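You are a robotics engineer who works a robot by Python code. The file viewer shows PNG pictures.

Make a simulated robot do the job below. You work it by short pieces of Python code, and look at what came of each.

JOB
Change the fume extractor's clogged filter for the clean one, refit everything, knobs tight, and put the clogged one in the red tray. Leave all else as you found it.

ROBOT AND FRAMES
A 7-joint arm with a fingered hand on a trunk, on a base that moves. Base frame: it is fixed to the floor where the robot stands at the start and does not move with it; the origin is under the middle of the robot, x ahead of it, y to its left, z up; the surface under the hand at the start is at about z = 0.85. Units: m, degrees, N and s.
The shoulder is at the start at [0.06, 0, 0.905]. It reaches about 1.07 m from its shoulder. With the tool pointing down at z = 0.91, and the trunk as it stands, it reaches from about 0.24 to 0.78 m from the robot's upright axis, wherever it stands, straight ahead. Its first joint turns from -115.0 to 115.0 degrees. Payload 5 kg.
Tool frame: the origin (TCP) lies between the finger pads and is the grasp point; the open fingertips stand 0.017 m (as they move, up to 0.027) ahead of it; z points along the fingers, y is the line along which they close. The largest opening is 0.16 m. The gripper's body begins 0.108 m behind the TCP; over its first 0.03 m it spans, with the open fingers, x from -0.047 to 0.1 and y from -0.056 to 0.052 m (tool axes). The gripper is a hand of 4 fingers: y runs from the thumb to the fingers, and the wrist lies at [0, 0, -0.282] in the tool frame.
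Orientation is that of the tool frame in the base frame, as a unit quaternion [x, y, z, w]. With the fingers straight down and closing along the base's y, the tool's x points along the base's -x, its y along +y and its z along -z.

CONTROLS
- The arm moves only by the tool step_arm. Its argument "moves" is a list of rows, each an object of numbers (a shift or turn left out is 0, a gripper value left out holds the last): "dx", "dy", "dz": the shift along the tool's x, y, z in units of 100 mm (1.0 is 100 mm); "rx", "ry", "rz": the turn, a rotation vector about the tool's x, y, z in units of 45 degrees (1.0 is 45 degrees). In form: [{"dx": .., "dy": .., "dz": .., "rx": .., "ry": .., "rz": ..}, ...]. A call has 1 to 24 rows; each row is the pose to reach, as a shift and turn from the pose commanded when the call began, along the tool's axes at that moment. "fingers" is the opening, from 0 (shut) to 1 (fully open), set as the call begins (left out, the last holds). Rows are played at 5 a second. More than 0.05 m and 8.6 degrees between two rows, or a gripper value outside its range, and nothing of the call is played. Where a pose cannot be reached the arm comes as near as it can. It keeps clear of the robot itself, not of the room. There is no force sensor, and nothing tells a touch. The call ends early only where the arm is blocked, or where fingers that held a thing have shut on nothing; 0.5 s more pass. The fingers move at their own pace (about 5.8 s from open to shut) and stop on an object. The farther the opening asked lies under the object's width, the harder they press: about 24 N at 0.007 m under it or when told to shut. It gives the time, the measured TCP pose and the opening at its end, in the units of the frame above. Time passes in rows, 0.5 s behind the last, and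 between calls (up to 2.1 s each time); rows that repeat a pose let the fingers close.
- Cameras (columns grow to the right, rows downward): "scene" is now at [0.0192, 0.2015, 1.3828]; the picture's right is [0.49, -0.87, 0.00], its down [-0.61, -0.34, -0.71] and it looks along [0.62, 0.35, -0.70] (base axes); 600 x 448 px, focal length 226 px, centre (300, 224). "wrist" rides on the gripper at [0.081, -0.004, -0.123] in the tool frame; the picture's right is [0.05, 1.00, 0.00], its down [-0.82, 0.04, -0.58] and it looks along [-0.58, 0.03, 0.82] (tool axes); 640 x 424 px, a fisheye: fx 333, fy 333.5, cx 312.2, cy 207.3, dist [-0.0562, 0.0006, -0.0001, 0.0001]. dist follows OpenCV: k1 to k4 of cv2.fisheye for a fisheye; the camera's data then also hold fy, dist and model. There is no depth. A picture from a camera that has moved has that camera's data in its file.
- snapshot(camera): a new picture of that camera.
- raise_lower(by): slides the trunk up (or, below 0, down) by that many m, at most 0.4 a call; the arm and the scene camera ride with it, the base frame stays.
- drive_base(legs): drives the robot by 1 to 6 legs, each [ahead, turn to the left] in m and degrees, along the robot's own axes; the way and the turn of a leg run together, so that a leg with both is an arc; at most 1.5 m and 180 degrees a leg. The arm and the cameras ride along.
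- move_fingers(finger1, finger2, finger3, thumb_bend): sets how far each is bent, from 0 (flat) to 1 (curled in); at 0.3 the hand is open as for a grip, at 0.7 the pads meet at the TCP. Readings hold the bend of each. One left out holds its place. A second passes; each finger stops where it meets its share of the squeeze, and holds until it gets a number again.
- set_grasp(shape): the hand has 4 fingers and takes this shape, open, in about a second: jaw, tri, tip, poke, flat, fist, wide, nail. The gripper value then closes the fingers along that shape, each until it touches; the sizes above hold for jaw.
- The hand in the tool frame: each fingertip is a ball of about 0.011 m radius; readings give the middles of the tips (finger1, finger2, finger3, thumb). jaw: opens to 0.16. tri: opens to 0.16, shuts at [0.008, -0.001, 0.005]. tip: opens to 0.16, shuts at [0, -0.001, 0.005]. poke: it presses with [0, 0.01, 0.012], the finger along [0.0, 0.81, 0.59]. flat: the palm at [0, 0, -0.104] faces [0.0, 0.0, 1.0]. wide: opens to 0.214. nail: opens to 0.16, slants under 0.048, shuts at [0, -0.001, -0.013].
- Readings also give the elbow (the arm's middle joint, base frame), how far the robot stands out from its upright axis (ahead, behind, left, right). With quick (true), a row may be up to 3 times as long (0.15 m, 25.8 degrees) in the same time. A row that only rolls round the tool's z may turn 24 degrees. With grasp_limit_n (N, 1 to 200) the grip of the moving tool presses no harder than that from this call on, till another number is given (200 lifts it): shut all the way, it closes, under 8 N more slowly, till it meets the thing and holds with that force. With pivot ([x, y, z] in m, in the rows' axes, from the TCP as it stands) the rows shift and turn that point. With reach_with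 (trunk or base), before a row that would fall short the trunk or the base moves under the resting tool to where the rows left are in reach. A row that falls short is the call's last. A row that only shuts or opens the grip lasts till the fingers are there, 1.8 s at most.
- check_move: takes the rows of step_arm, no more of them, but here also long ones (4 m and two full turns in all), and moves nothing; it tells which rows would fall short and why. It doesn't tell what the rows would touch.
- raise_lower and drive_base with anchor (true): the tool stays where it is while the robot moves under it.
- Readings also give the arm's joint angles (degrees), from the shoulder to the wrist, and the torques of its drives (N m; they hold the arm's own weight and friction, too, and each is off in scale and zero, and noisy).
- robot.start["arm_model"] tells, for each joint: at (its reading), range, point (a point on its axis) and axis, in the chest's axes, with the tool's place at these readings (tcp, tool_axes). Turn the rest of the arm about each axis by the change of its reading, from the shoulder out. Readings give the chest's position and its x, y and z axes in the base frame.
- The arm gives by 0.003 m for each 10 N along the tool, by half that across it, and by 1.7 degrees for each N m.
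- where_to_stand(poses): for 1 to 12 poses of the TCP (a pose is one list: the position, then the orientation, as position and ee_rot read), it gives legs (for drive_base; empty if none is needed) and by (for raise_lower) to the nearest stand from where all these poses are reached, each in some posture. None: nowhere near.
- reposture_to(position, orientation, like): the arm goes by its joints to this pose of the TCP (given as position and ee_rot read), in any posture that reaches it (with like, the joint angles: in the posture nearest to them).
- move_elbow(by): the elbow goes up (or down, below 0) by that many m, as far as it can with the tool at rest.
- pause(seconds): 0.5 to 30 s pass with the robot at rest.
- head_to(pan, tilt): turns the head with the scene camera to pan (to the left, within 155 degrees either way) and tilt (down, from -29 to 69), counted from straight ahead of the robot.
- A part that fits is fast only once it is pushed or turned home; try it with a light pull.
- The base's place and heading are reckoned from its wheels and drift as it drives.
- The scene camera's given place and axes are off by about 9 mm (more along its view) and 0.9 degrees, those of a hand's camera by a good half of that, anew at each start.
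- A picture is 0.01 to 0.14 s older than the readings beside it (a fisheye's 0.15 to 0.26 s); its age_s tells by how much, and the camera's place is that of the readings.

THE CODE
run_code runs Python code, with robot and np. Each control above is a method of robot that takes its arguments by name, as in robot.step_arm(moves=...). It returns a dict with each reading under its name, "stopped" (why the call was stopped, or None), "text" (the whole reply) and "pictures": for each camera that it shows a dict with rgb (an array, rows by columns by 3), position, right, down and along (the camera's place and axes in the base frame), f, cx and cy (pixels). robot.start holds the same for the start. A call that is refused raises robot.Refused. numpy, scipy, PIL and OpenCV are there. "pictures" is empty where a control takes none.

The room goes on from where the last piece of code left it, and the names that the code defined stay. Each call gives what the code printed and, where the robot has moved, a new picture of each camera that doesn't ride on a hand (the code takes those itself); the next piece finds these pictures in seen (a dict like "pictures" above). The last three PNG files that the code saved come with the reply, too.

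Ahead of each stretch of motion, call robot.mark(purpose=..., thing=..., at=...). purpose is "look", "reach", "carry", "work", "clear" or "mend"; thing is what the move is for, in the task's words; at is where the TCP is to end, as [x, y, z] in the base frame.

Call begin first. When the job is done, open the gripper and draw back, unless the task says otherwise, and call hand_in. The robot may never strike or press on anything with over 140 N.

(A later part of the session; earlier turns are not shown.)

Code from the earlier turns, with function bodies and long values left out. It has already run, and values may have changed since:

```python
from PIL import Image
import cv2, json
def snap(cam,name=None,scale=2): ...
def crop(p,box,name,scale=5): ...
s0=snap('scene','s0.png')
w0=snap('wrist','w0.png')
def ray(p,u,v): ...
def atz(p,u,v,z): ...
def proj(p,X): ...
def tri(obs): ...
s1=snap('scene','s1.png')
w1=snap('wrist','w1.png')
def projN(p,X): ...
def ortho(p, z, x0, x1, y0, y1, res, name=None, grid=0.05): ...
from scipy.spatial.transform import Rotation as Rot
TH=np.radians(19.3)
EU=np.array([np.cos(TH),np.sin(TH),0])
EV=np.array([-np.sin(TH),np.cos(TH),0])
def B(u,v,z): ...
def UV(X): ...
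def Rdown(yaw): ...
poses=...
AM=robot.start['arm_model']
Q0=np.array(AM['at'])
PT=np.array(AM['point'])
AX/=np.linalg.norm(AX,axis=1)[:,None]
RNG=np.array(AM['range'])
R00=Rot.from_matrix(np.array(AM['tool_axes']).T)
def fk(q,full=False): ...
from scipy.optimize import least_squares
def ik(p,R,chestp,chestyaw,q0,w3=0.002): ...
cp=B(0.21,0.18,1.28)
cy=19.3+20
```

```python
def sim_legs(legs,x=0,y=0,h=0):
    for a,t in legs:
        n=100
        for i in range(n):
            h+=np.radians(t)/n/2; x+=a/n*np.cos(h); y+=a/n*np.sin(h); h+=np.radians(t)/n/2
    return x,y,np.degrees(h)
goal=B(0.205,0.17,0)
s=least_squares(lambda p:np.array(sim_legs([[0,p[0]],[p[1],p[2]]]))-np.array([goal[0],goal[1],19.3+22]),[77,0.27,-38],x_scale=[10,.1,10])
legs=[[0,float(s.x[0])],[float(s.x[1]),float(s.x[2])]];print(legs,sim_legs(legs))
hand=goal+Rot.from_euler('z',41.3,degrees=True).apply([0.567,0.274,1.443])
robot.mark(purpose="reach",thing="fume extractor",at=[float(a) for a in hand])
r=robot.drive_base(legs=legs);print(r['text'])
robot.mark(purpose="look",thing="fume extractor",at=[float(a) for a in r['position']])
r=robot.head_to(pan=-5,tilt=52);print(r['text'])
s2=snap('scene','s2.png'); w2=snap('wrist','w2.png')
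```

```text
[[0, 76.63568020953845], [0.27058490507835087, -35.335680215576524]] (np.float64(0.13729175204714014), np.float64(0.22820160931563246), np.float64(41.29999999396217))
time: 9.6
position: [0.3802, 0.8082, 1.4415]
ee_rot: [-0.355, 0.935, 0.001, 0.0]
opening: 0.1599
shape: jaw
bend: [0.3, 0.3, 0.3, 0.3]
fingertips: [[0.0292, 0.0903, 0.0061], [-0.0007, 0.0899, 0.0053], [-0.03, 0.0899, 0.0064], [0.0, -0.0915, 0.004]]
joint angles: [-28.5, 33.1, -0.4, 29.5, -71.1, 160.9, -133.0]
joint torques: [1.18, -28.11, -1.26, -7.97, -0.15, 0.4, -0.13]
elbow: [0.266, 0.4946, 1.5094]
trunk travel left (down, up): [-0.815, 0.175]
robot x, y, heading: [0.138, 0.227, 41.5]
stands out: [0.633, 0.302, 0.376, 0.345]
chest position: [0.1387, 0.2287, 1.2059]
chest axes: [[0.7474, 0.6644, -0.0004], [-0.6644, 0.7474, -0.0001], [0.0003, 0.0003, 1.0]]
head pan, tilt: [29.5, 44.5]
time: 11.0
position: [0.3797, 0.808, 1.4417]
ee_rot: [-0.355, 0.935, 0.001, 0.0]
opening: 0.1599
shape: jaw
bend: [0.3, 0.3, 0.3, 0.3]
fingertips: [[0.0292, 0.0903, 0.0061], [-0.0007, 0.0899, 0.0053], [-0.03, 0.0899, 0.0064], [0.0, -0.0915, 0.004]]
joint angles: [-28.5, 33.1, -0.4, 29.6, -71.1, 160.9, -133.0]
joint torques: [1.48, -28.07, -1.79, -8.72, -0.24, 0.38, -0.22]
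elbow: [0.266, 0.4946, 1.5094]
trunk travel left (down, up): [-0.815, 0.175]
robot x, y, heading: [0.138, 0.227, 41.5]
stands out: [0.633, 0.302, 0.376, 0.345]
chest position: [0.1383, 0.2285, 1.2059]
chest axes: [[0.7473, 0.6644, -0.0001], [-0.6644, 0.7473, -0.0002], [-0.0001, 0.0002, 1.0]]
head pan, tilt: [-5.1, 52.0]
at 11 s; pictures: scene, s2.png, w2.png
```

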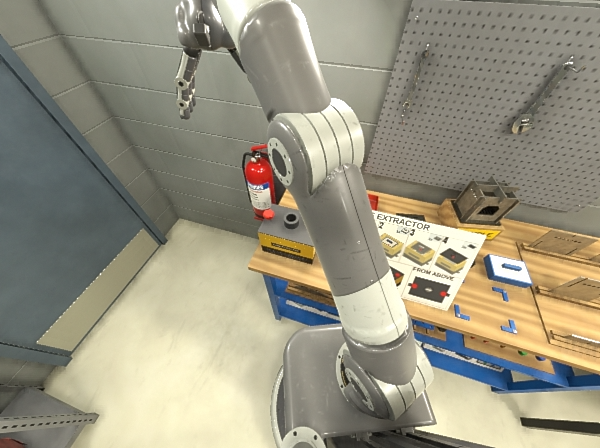

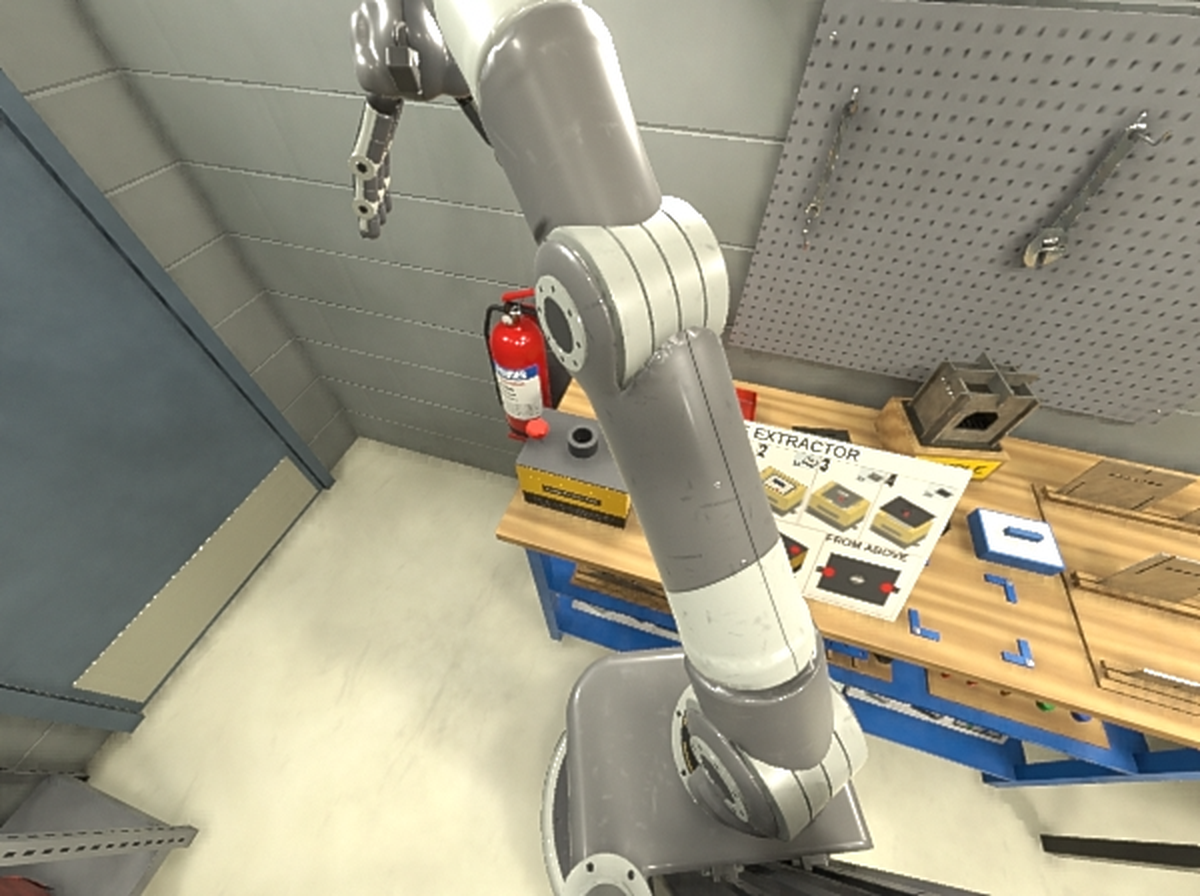

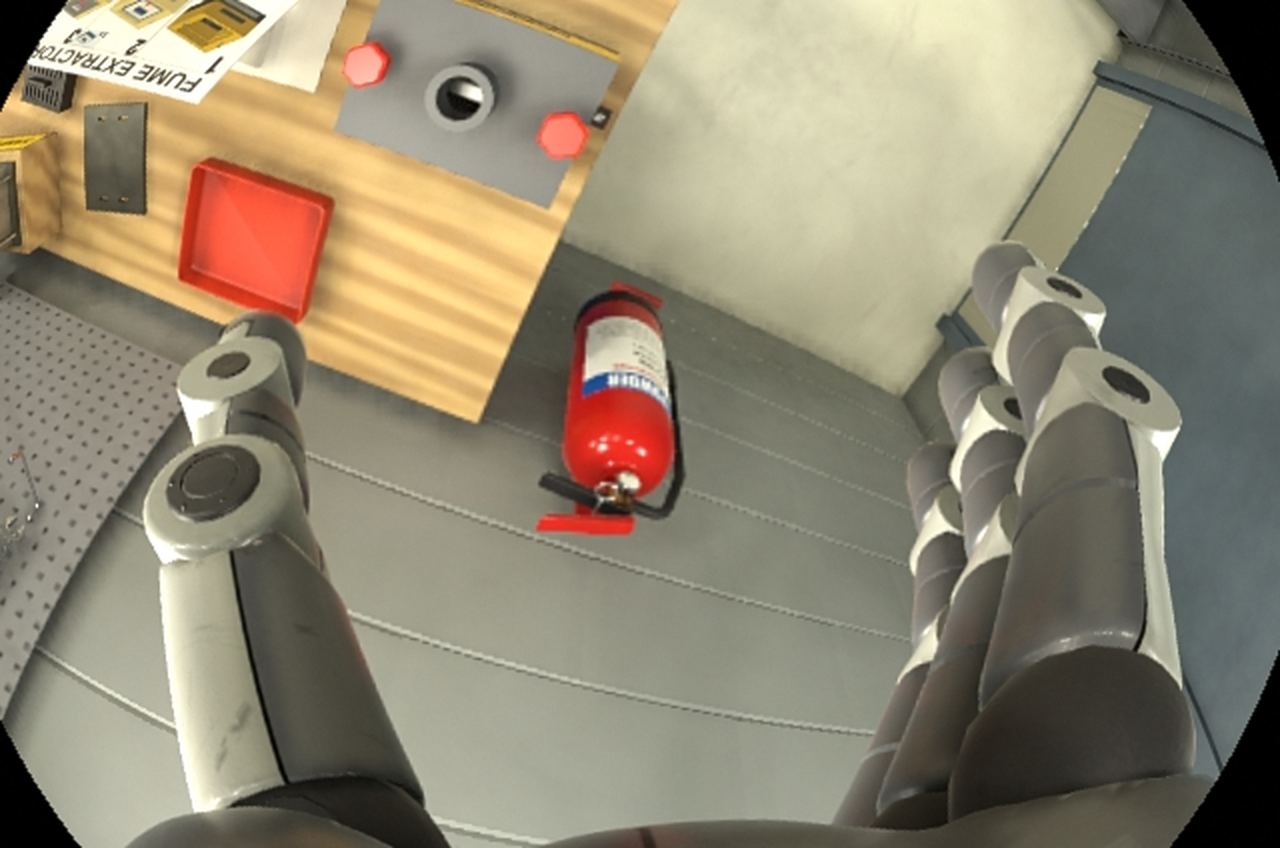

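```python
def orthoB(p,z,u0,u1,v0,v1,res,name=None,grid=0.05):
    # up=+u, left=+v
    us=np.arange(u1,u0,-res); vs=np.arange(v1,v0,-res)
    U,V=np.meshgrid(us,vs,indexing='ij')
    X=U[...,None]*EU+V[...,None]*EV+np.array([0,0,z])
    uv=(projN(p,X)-0.5).astype(np.float32)
    im=cv2.remap(np.ascontiguousarray(p['rgb']),uv[...,0],uv[...,1],cv2.INTER_CUBIC)
    raw=im.copy()
    if grid:
        ov=im.copy()
        gu=np.arange(np.ceil(u0/grid)*grid,u1,grid);gv=np.arange(np.ceil(v0/grid)*grid,v1,grid)
        for x in gu:
            r_=int(round((u1-x)/res)); cv2.line(ov,(0,r_),(im.shape[1],r_),(0,255,255),1)
        for y in gv:
            c_=int(round((v1-y)/res)); cv2.line(ov,(c_,0),(c_,im.shape[0]),(0,255,255),1)
        im=cv2.addWeighted(ov,0.3,im,0.7,0)
        for x in gu: cv2.putText(im,'%.2f'%x,(2,int(round((u1-x)/res))-2),cv2.FONT_HERSHEY_SIMPLEX,0.4,(0,255,0),1)
        for y in gv: cv2.putText(im,'%.2f'%y,(int(round((v1-y)/res))+2,12),cv2.FONT_HERSHEY_SIMPLEX,0.4,(0,255,0),1)
    if name: Image.fromarray(im).save(name)
    return im if grid else raw
orthoB(w2,1.017,0.55,0.8,0.3,0.68,0.0003,'o1.png',0.02)
orthoB(w2,0.85,0.5,1.15,-0.1,0.72,0.0007,'o2.png',0.05)
LAST=r
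w2['tcp']=(np.array(r['position']),Rot.from_quat(r['ee_rot']))
print(r['position'],r['ee_rot'])
print({k:v for k,v in w2.items() if k!='rgb'})
print(robot.snapshot(camera='wrist')['text'])
```

```text
[0.3797, 0.808, 1.4417] [-0.355, 0.935, 0.001, 0.0]
{'position': array([0.3235, 0.7512, 1.564 ]), 'right': array([-0.7017,  0.7125,  0.0012]), 'down': array([0.582 , 0.5722, 0.5778]), 'along': array([ 0.411 ,  0.4061, -0.8162]), 'f': 333.0, 'cx': 312.2, 'cy': 207.3, 'fy': 333.5, 'dist': array([-0.0562,  0.0006, -0.0001,  0.0001]), 'model': 'fisheye', 'age_s': 0.197, 'tcp': (array([0.3797, 0.808 , 1.4417]), Rotation.from_matrix(array([[-0.748 , -0.6637, -0.0007],
                            [-0.6637,  0.748 ,  0.0019],
                            [-0.0007,  0.0019, -1.    ]])))}
taken
at 11 s; pictures: o1.png, o2.png
```

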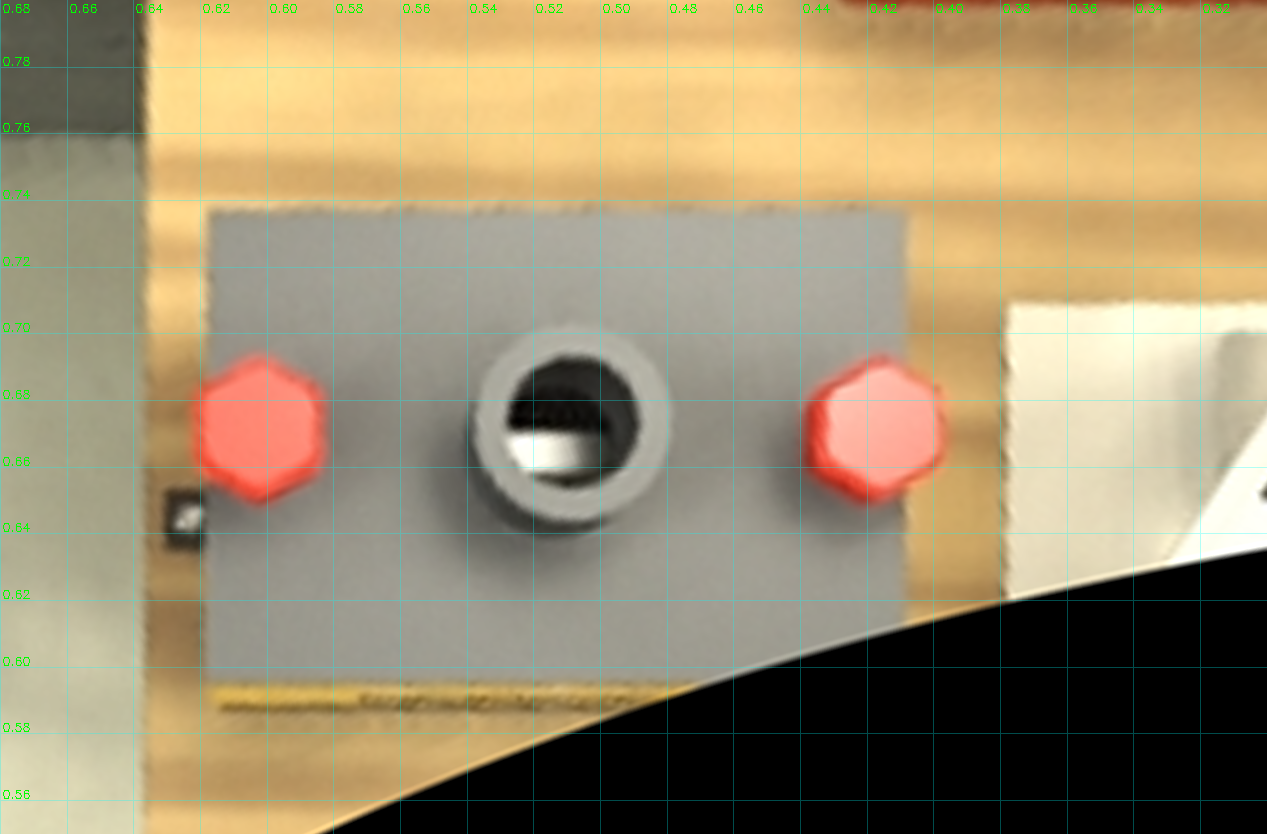

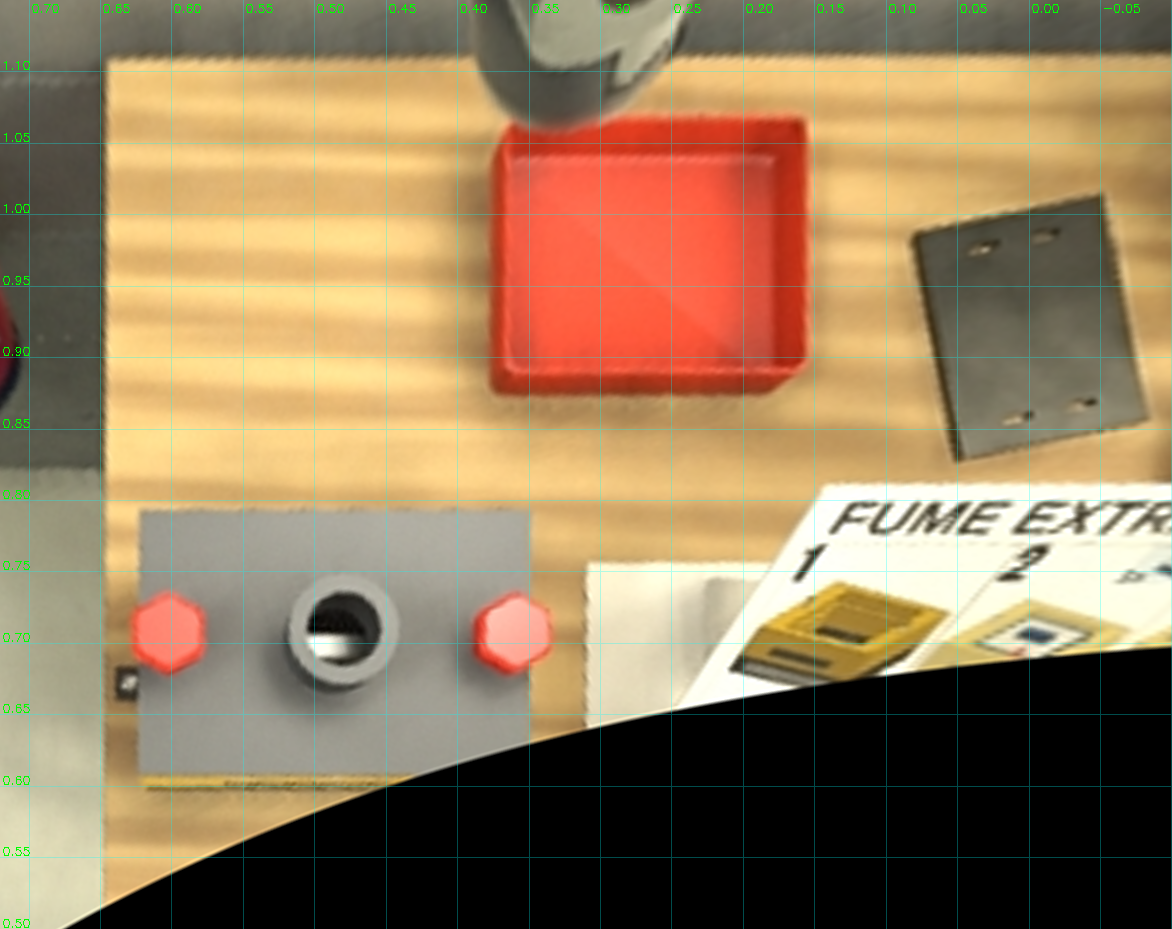

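```python
from scipy.spatial.transform import Slerp
def RB(psi): return Rdown(psi+19.3)
def psi_of(R):
    x=R.as_matrix()[:,0]; return np.degrees(np.arctan2(-x[1],-x[0]))-19.3
def wrap(a): return (a+180)%360-180
class S: pass
S.p=np.array(LAST['position']);S.R=Rot.from_quat(LAST['ee_rot']);S.psi=psi_of(S.R);S.last=LAST
PICS={}
def report(r,full=False):
    R=Rot.from_quat(r['ee_rot']);p=np.array(r['position'])
    e=np.degrees((R*S.R.inv()).as_rotvec())
    print('t',r['time'],'uvz',UV(p),'err mm',np.round(UV(p-S.p)*1000,1),'rot err',np.round(UV(e),2),'open',r['opening'],'stopped',r['stopped'])
    print('   q',r['joint angles'],'tau',r['joint torques'],'chest z',r['chest position'][2])
    if full: print('   tips',r['fingertips'],'bend',r['bend'])
def rows_for(poses):
    rows=[]
    for p,R in poses:
        d=S.R.inv().apply(p-S.p)*10; w=np.degrees((S.R.inv()*R).as_rotvec())/45
        rows.append(dict(dx=float(d[0]),dy=float(d[1]),dz=float(d[2]),rx=float(w[0]),ry=float(w[1]),rz=float(w[2])))
    return rows
def play(W,full=False,**kw):
    # W: rows of (u,v,z,psi)
    poses=[(B(*w[:3]),RB(w[3])) for w in W]
    r=robot.step_arm(moves=rows_for(poses),**kw)
    S.p,S.R=poses[-1];S.psi=W[-1][3];S.last=r
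    report(r,full)
    if r['stopped']: print(r['text'])
    return r
def cur(): return np.r_[UV(S.p),S.psi]
def path(way,step=0.04,rot=8.3,blend=0.04,nmin=2,ease=True):
    P=[cur()]+[np.array(w,float) for w in way]
    pts=[P[0]]
    for i in range(1,len(P)-1):
        a,b,c=P[i-1],P[i],P[i+1]
        la=np.linalg.norm((b-a)[:3]);lc=np.linalg.norm((c-b)[:3])
        fa=min(0.5,blend/max(la,1e-6));fc=min(0.5,blend/max(lc,1e-6))
        s_=b+(a-b)*fa;e_=b+(c-b)*fc
        for t in np.linspace(0,1,12): pts.append((1-t)**2*s_+2*t*(1-t)*b+t*t*e_)
    pts.append(P[-1]);pts=np.array(pts)
    d=np.diff(pts,axis=0);c=np.maximum(np.linalg.norm(d[:,:3],axis=1)/step,np.abs(d[:,3])/rot)+1e-9
    cs=np.r_[0,np.cumsum(c)];T=cs[-1]
    n=max(nmin,int(np.ceil(T)))
    while True:
        w=np.ones(n)
        if ease and n>=3: w[0]=w[-1]=0.5
        if w.sum()>=T: break
        n+=1
    ts=np.cumsum(w)/w.sum()*T
    return np.stack([np.interp(ts,cs,pts[:,k]) for k in range(4)],1)
def go(way,full=False,step=0.04,rot=8.3,blend=0.04,nmin=2,**kw):
    W=path(way,step,rot,blend,nmin)
    k=int(np.ceil(len(W)/24))
    for ch in np.array_split(W,k):
        r=play(ch,full,**kw)
        if r['stopped']: break
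    return r
def chk(way):
    r=robot.check_move(moves=rows_for([(B(*w[:3]),RB(w[3])) for w in way]));print(r['text']);return r
def mark(purpose,thing,uvz): robot.mark(purpose=purpose,thing=thing,at=[round(float(a),4) for a in B(*uvz[:3])])
def wpic(key,name=None):
    p=snap('wrist',name);p['tcp']=(np.array(S.last['position']),Rot.from_quat(S.last['ee_rot']));p['cmd']=(S.p.copy(),S.R);p['tips']=S.last['fingertips'];PICS[key]=p;return p
A=(0.665,0.60,1.22,-90)
chk([(0.65,0.61,1.33,-35),A,(0.672,0.602,1.08,-179),(0.672,0.602,1.02,-180)])
mark("reach","left knob",(0.672,0.602,1.02))
r=go([A],full=True,fingers=0.40)
print(r['pictures'].keys())
wa=wpic('a','wa.png')
sa=snap('scene');crop(sa,(200,60,400,280),'c0.png',5)
```

```text
would fall short: row 3, 4 (row 3: joint 7 at its end (1 is at the shoulder); short by 0.024 m and 46.0 degrees; another posture of the arm reaches the last pose; with reach_with the robot looks for a place from which the rows are in reach)
fingertips at the last pose, as now bent (base frame): [[0.495, 0.717, 1.015], [0.466, 0.707, 1.015], [0.438, 0.697, 1.015], [0.406, 0.878, 1.017]]
t 14.5 uvz [0.6675 0.6005 1.2208] err mm [2.5 0.5 0.8] rot err [-0.21 -0.29 -0.18] open 0.0632 stopped None
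   q [-31.2, 22.6, -11.2, 80.1, -23.6, 92.9, 14.6] tau [2.2, -25.58, -2.01, -10.2, -0.05, 0.29, -0.12] chest z 1.206
   tips [[0.0297, 0.0419, 0.0057], [-0.0001, 0.0421, 0.0062], [-0.0303, 0.0425, 0.0061], [-0.0002, -0.044, 0.0035]] bend [0.54, 0.54, 0.54, 0.54]
dict_keys([])
at 14 s; pictures: scene, wa.png, c0.png
```

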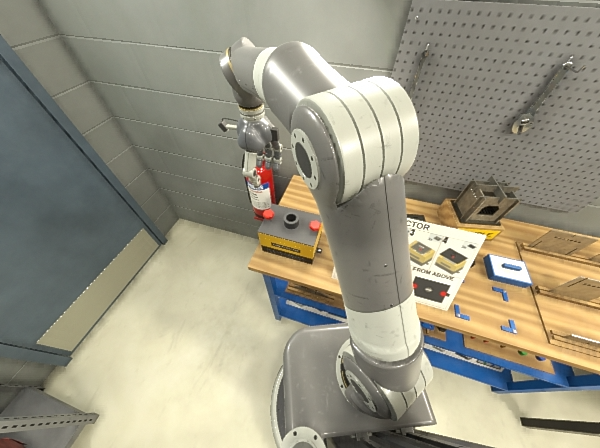

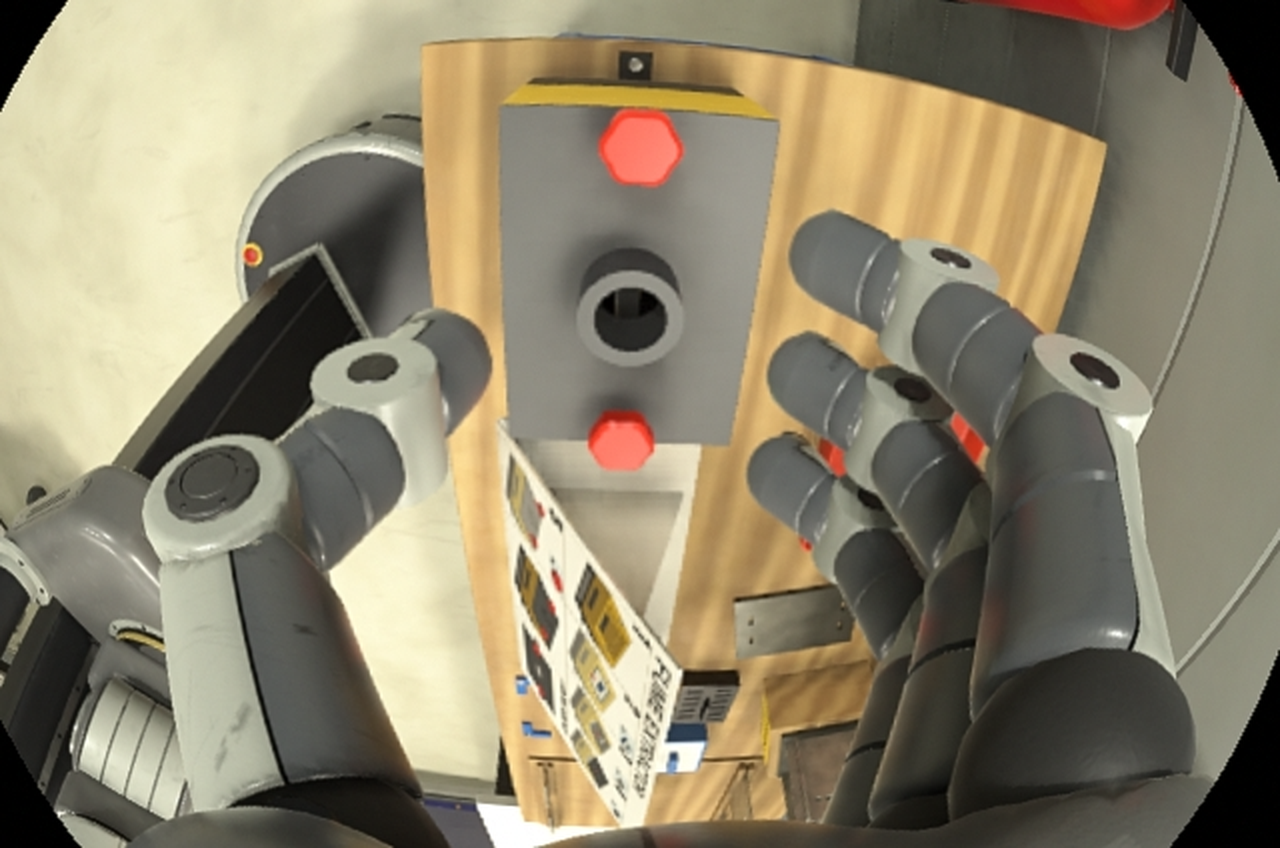

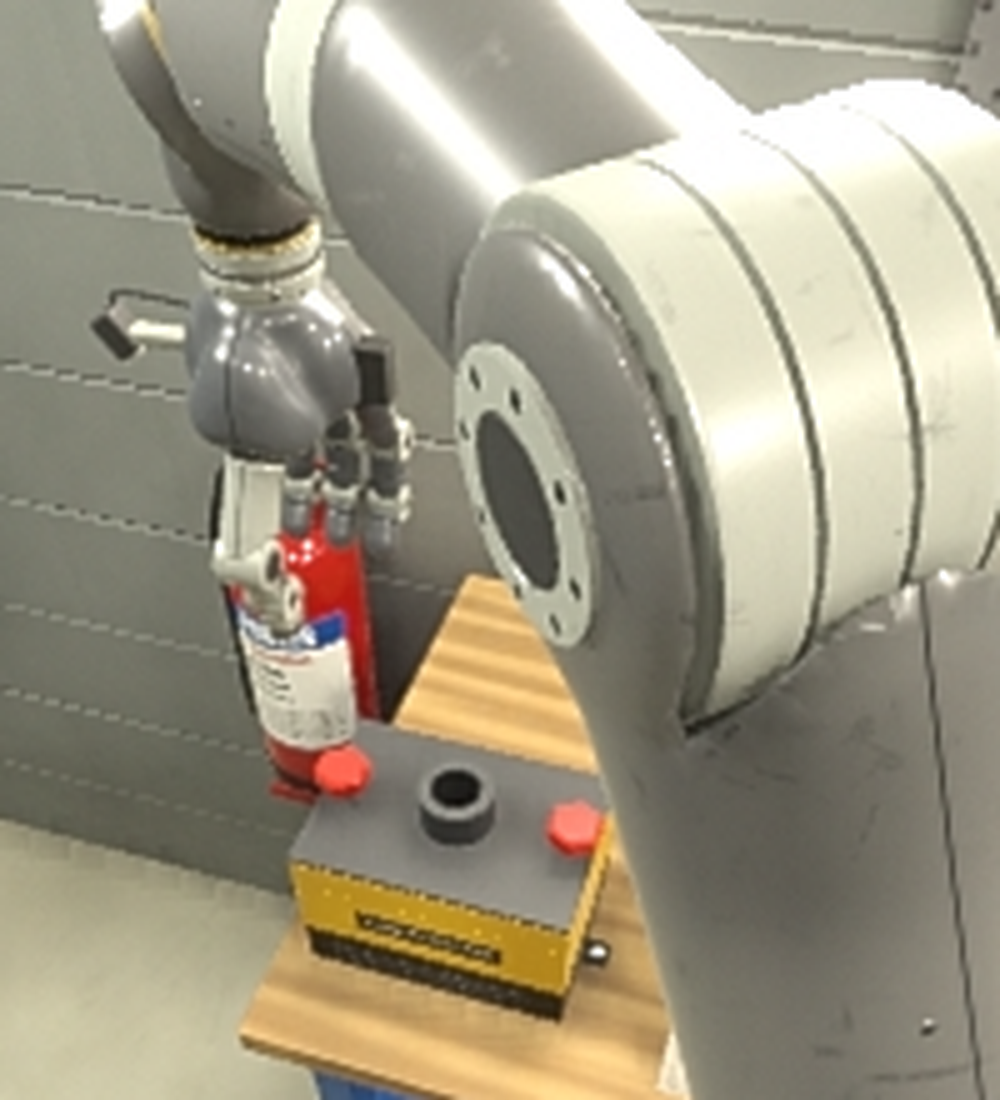

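```python
def camtool(p):
    t,R=p['tcp'];Ri=R.inv()
    q=dict(p);q['position']=Ri.apply(p['position']-t)
    for k in('right','down','along'): q[k]=Ri.apply(p[k])
    return q
ct=camtool(wa);print({k:ct[k] for k in('position','right','down','along')})
ct2=camtool(w2);print({k:ct2[k] for k in('position','right','down','along')})
def atx(p,u,v,x):
    o,d=ray(p,u,v);return o+d*(x-o[0])/d[0]
for x in(0.041,0.044,0.047):
    print('f1 pip',atx(ct,548,184.5,x),'outer',atx(ct,576,203,x),'dip',atx(ct,475,128.5,x),'dip outer',atx(ct,499,140,x),'open dip',atx(ct,532,144,x),atx(ct,552,158,x))
for x in(0.012,0.016,0.02):
    print('th pip',atx(ct,104,239,x),'outer',atx(ct,71,258,x),'dip',atx(ct,185.5,183.5,x),atx(ct,155,192,x),'open dip',atx(ct,114,182.5,x),atx(ct,88,194,x))
for t in wa['tips']: print(t,proj(ct,t)*2)
print('cam in scene',(proj(sa,wa['position'])-[200,60])*5)
print('cardTL',UV(tri([(w2,99,52),(wa,341.5,334)])[0]),tri([(w2,99,52),(wa,341.5,334)])[1], 'BL',UV(atz(wa,249,210,0.855)))
for n,a,b in [('kl',(282,68),(320.7,73.5)),('kr',(182,32.5),(310.5,222.5)),('sp',(230,49.5),(315,159)),('lidBR',(167,65.5),(364.5,222)),('lidBL',(275,104),(389,60.5)),('lidFL',(309,32),(250,53)),('screw',(299.5,59),(318,32.5))]:
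    X,e=tri([(w2,*a),(wa,*b)]);print(n,UV(X),e)
crop(wa,(235,15,405,245),'c0.png',5)
```

```text
{'position': array([ 0.082 , -0.0041, -0.1227]), 'right': array([0.0525, 0.9986, 0.0025]), 'down': array([-0.8157,  0.0443, -0.5768]), 'along': array([-0.5762,  0.0283,  0.8169])}
{'position': array([ 0.0796, -0.005 , -0.1224]), 'right': array([0.052 , 0.9987, 0.0006]), 'down': array([-0.8155,  0.0428, -0.5771]), 'along': array([-0.5764,  0.0295,  0.8167])}
f1 pip [ 0.041   0.0781 -0.0451] outer [ 0.041   0.0854 -0.0555] dip [ 0.041   0.0671 -0.0013] dip outer [ 0.041   0.0748 -0.0108] open dip [ 0.041   0.0965 -0.0079] [ 0.041   0.1005 -0.0203]
f1 pip [ 0.044   0.072  -0.0508] outer [ 0.044   0.0789 -0.0604] dip [ 0.044   0.0619 -0.0102] dip outer [ 0.044  0.069 -0.019] open dip [ 0.044   0.0891 -0.0163] [ 0.044   0.0928 -0.0278]
f1 pip [ 0.047   0.066  -0.0565] outer [ 0.047   0.0723 -0.0653] dip [ 0.047   0.0566 -0.0191] dip outer [ 0.047   0.0632 -0.0272] open dip [ 0.047   0.0817 -0.0247] [ 0.047   0.0851 -0.0353]
th pip [ 0.012  -0.0746 -0.0487] outer [ 0.012  -0.0843 -0.0604] dip [ 0.012  -0.0537 -0.0104] [ 0.012  -0.0654 -0.0176] open dip [ 0.012  -0.0909 -0.011 ] [ 0.012  -0.1009 -0.021 ]
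th pip [ 0.016  -0.0706 -0.0529] outer [ 0.016  -0.0797 -0.064 ] dip [ 0.016  -0.0508 -0.0169] [ 0.016  -0.0619 -0.0237] open dip [ 0.016  -0.086  -0.0174] [ 0.016  -0.0954 -0.0268]
th pip [ 0.02   -0.0666 -0.0572] outer [ 0.02   -0.0752 -0.0675] dip [ 0.02   -0.048  -0.0233] [ 0.02   -0.0584 -0.0297] open dip [ 0.02   -0.081  -0.0238] [ 0.02   -0.0898 -0.0326]
[0.0297, 0.0419, 0.0057] [825.9368 278.2448]
[-0.0001, 0.0421, 0.0062] [801.7866 391.8878]
[-0.0303, 0.0425, 0.0061] [779.7049 487.878 ]
[-0.0002, -0.044, 0.0035] [435.3941 381.8948]
cam in scene [124.4254 354.8101]
cardTL [0.7214 0.3029 1.0991] [0.0004569332455717377, 0.00045693324557177106] BL [0.5658 0.3242 0.855 ]
kl [0.678  0.6041 0.9806] [0.0011711776479032242, 0.0011711776479032833]
kr [0.6759 0.408  0.9924] [0.0008133068869716869, 0.000813306886971624]
sp [0.6764 0.5068 0.9998] [0.0007614417709571, 0.0007614417709571324]
lidBR [0.7555 0.3891 0.9621] [0.00019790172790562778, 0.00019790172790559344]
lidBL [0.7619 0.6204 0.9366] [0.00011819988175941007, 0.00011819988175942517]
lidFL [0.5981 0.6216 0.9638] [0.003650806765260811, 0.003650806765260816]
screw [0.6782 0.6341 0.8036] [0.003769002128719661, 0.003769002128719743]
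at 14 s; pictures: c0.png
```

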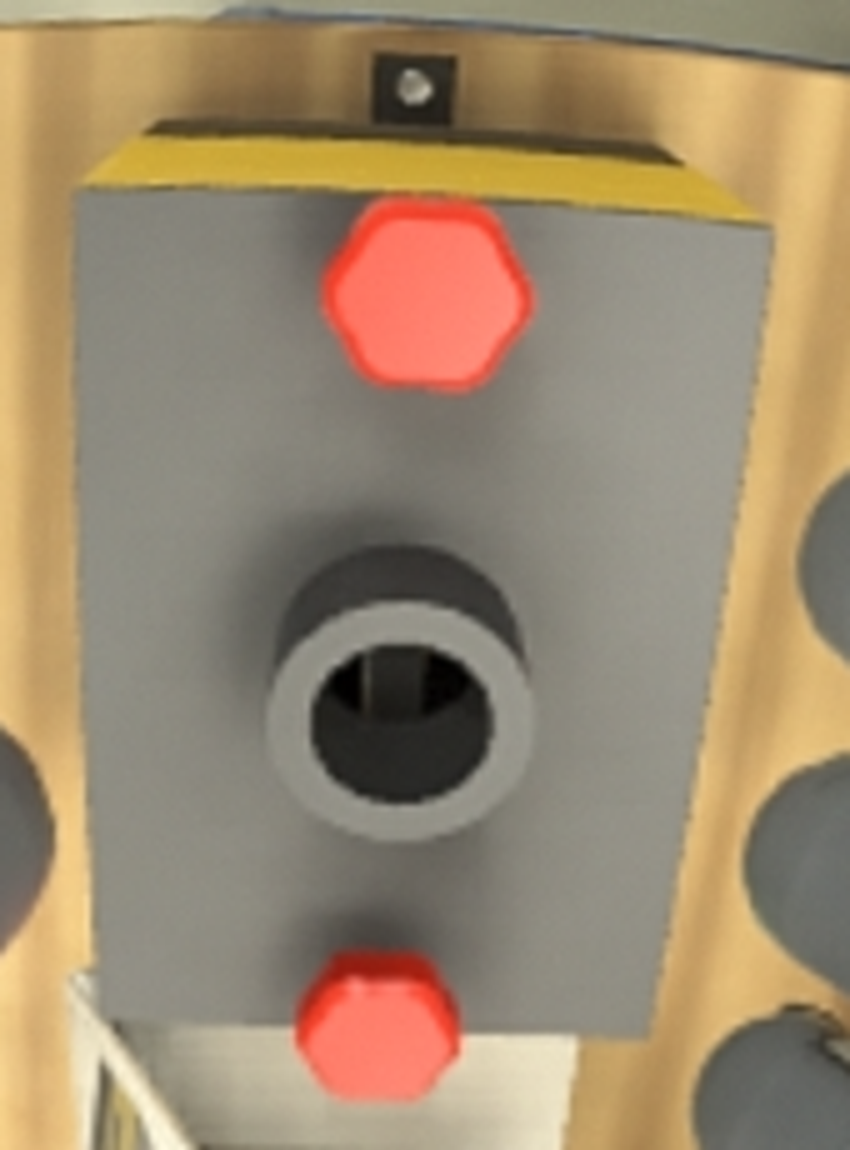

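```python
def rows_for(poses,psis=None):
    rows=[]
    for i,(p,R) in enumerate(poses):
        d=S.R.inv().apply(p-S.p)*10; w=(S.R.inv()*R).as_rotvec()
        if psis is not None:
            want=-np.radians(psis[i]-S.psi);n=np.linalg.norm(w)
            if n>1e-6 and abs(want-w[2])>np.pi: w=w*(n-2*np.pi)/n
        w=np.degrees(w)/45
        rows.append(dict(dx=float(d[0]),dy=float(d[1]),dz=float(d[2]),rx=float(w[0]),ry=float(w[1]),rz=float(w[2])))
    return rows
LOG=[]
def play(W,full=False,**kw):
    W=np.array(W,float)
    poses=[(B(*w[:3]),RB(w[3])) for w in W]
    r=robot.step_arm(moves=rows_for(poses,W[:,3]),**kw)
    S.p,S.R=poses[-1];S.psi=W[-1][3];S.last=r
    LOG.append((W[-1].copy(),r))
    report(r,full)
    if r['stopped']: print(r['text'])
    return r
r=go([(0.672,0.602,1.085,-180)],full=True)
wb=wpic('b','wb.png')
print(camtool(wb)['position'])
```

```text
t 17.3 uvz [0.6732 0.6042 1.088 ] err mm [1.2 2.2 3. ] rot err [ 0.07 -0.25 -0.07] open 0.0631 stopped None
   q [-42.5, 30.7, -26.9, 91.1, -5.1, 72.5, 104.0] tau [1.58, -27.33, -4.03, -9.4, -0.34, 0.18, -0.25] chest z 1.206
   tips [[0.0297, 0.0419, 0.0057], [-0.0001, 0.0421, 0.0062], [-0.0303, 0.0425, 0.0061], [-0.0002, -0.044, 0.0035]] bend [0.54, 0.54, 0.54, 0.54]
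[ 0.0815 -0.0028 -0.1208]
at 17 s; pictures: scene, wb.png
```

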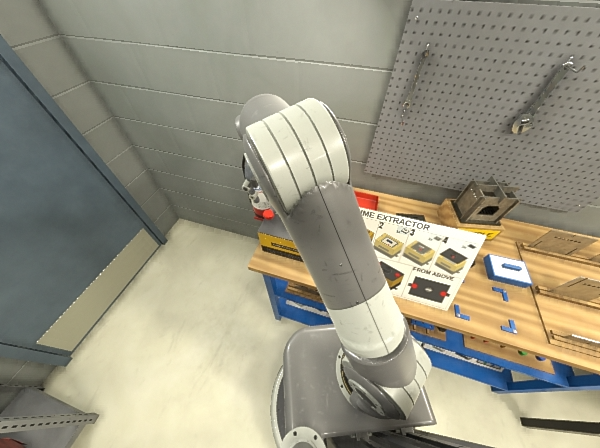

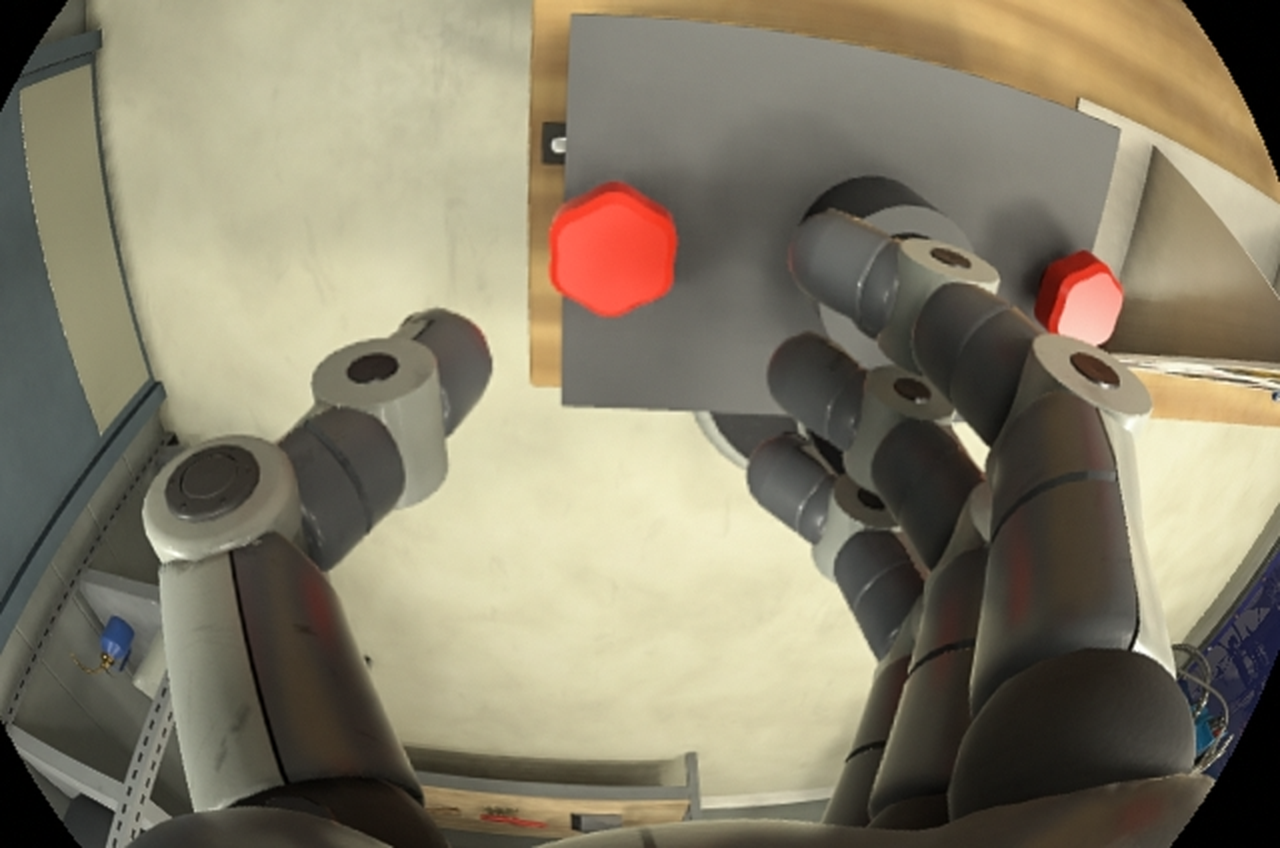

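```python
PICS.update({'0':w0,'1':w1,'2':w2})
OBS={
 'lidBL':{'b':(286,6.7),'a':(389.8,60.5),'2':(275,104.3),'1':(568.8,72.3)},
 'lidBR':{'b':(560.5,64),'a':(365,222.6),'2':(167,65.5),'1':(494.8,79.4)},
 'lidFL':{'b':(281,202.7),'a':(250,53.3),'2':(308.5,32),'1':(563.1,9.4)},
 'lidFR':{'a':(254.6,218.8),'1':(484.8,7.8),'0':(599,36.5)},
 'kl':{'b':(306,128.2),'a':(320.7,74.3),'2':(281.7,68),'1':(568.5,43.5)},
 'kr':{'b':(544.5,153.5),'a':(310.6,223),'2':(182,32.5),'1':(504.3,46)},
 'sp':{'a':(315.2,159.2),'2':(230,49.3),'1':(542,44.7)},
 'benchFL':{'b':(265,193),'a':(210.7,22)},
 'benchBL':{'a':(553,72),'2':(239.5,211.5)},
 'foot':{'b':(540.5,48.7),'2':(157,46.3)},
 'cardTL':{'a':(341.5,334),'2':(99,52),'1':(486,88.5),'0':(620,200)},
 'screwL':{'a':(317.9,32.4),'2':(299.5,59),'b':(280,72.5)},
 'pl1':{'a':(367,299.5),'2':(73.5,51.5),'1':(332.5,124.5)},
 'pl2':{'a':(368,329),'2':(42.5,51.5),'1':(284,149.5)},
 'bs1':{'0':(151.5,77.5),'1':(210.5,45.5)},
 'bs2':{'0':(72,123.5),'1':(145.5,75.5)},
}
def montage(items,name,h=10,z=8,cols=9):
    tiles=[]
    for lab,p,(u,v) in items:
        M=np.array([[1/z,0,u-0.5-h+0.5/z],[0,1/z,v-0.5-h+0.5/z]])
        t=cv2.warpAffine(np.ascontiguousarray(p['rgb']),M,(2*h*z,2*h*z),flags=cv2.INTER_CUBIC|cv2.WARP_INVERSE_MAP)
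        c=h*z;cv2.drawMarker(t,(c,c),(0,255,0),cv2.MARKER_CROSS,16,1)
        cv2.putText(t,lab,(2,12),cv2.FONT_HERSHEY_SIMPLEX,0.45,(0,0,255),1);t[:,-1]=0;t[-1]=0;tiles.append(t)
    while len(tiles)%cols: tiles.append(np.zeros_like(tiles[0]))
    Image.fromarray(np.vstack([np.hstack(tiles[i:i+cols]) for i in range(0,len(tiles),cols)])).save(name)
montage([(n+':'+k,PICS[k],uv) for n,d in OBS.items() for k,uv in d.items()],'m.png')
TIPS=[(0,(420,130)),(1,(407,189.5)),(2,(394,238)),(3,(220,181))]
im=cv2.resize(wb['rgb'][90:280,150:480],None,fx=4,fy=4,interpolation=cv2.INTER_CUBIC)
for (i,(u,v)),rr in zip(TIPS,(25,23,21,26)): cv2.circle(im,(int((u-150)*4),int((v-90)*4)),rr*4,(0,255,0),1)
Image.fromarray(im).save('c0.png')
```

```text
at 17 s; pictures: m.png, c0.png
```

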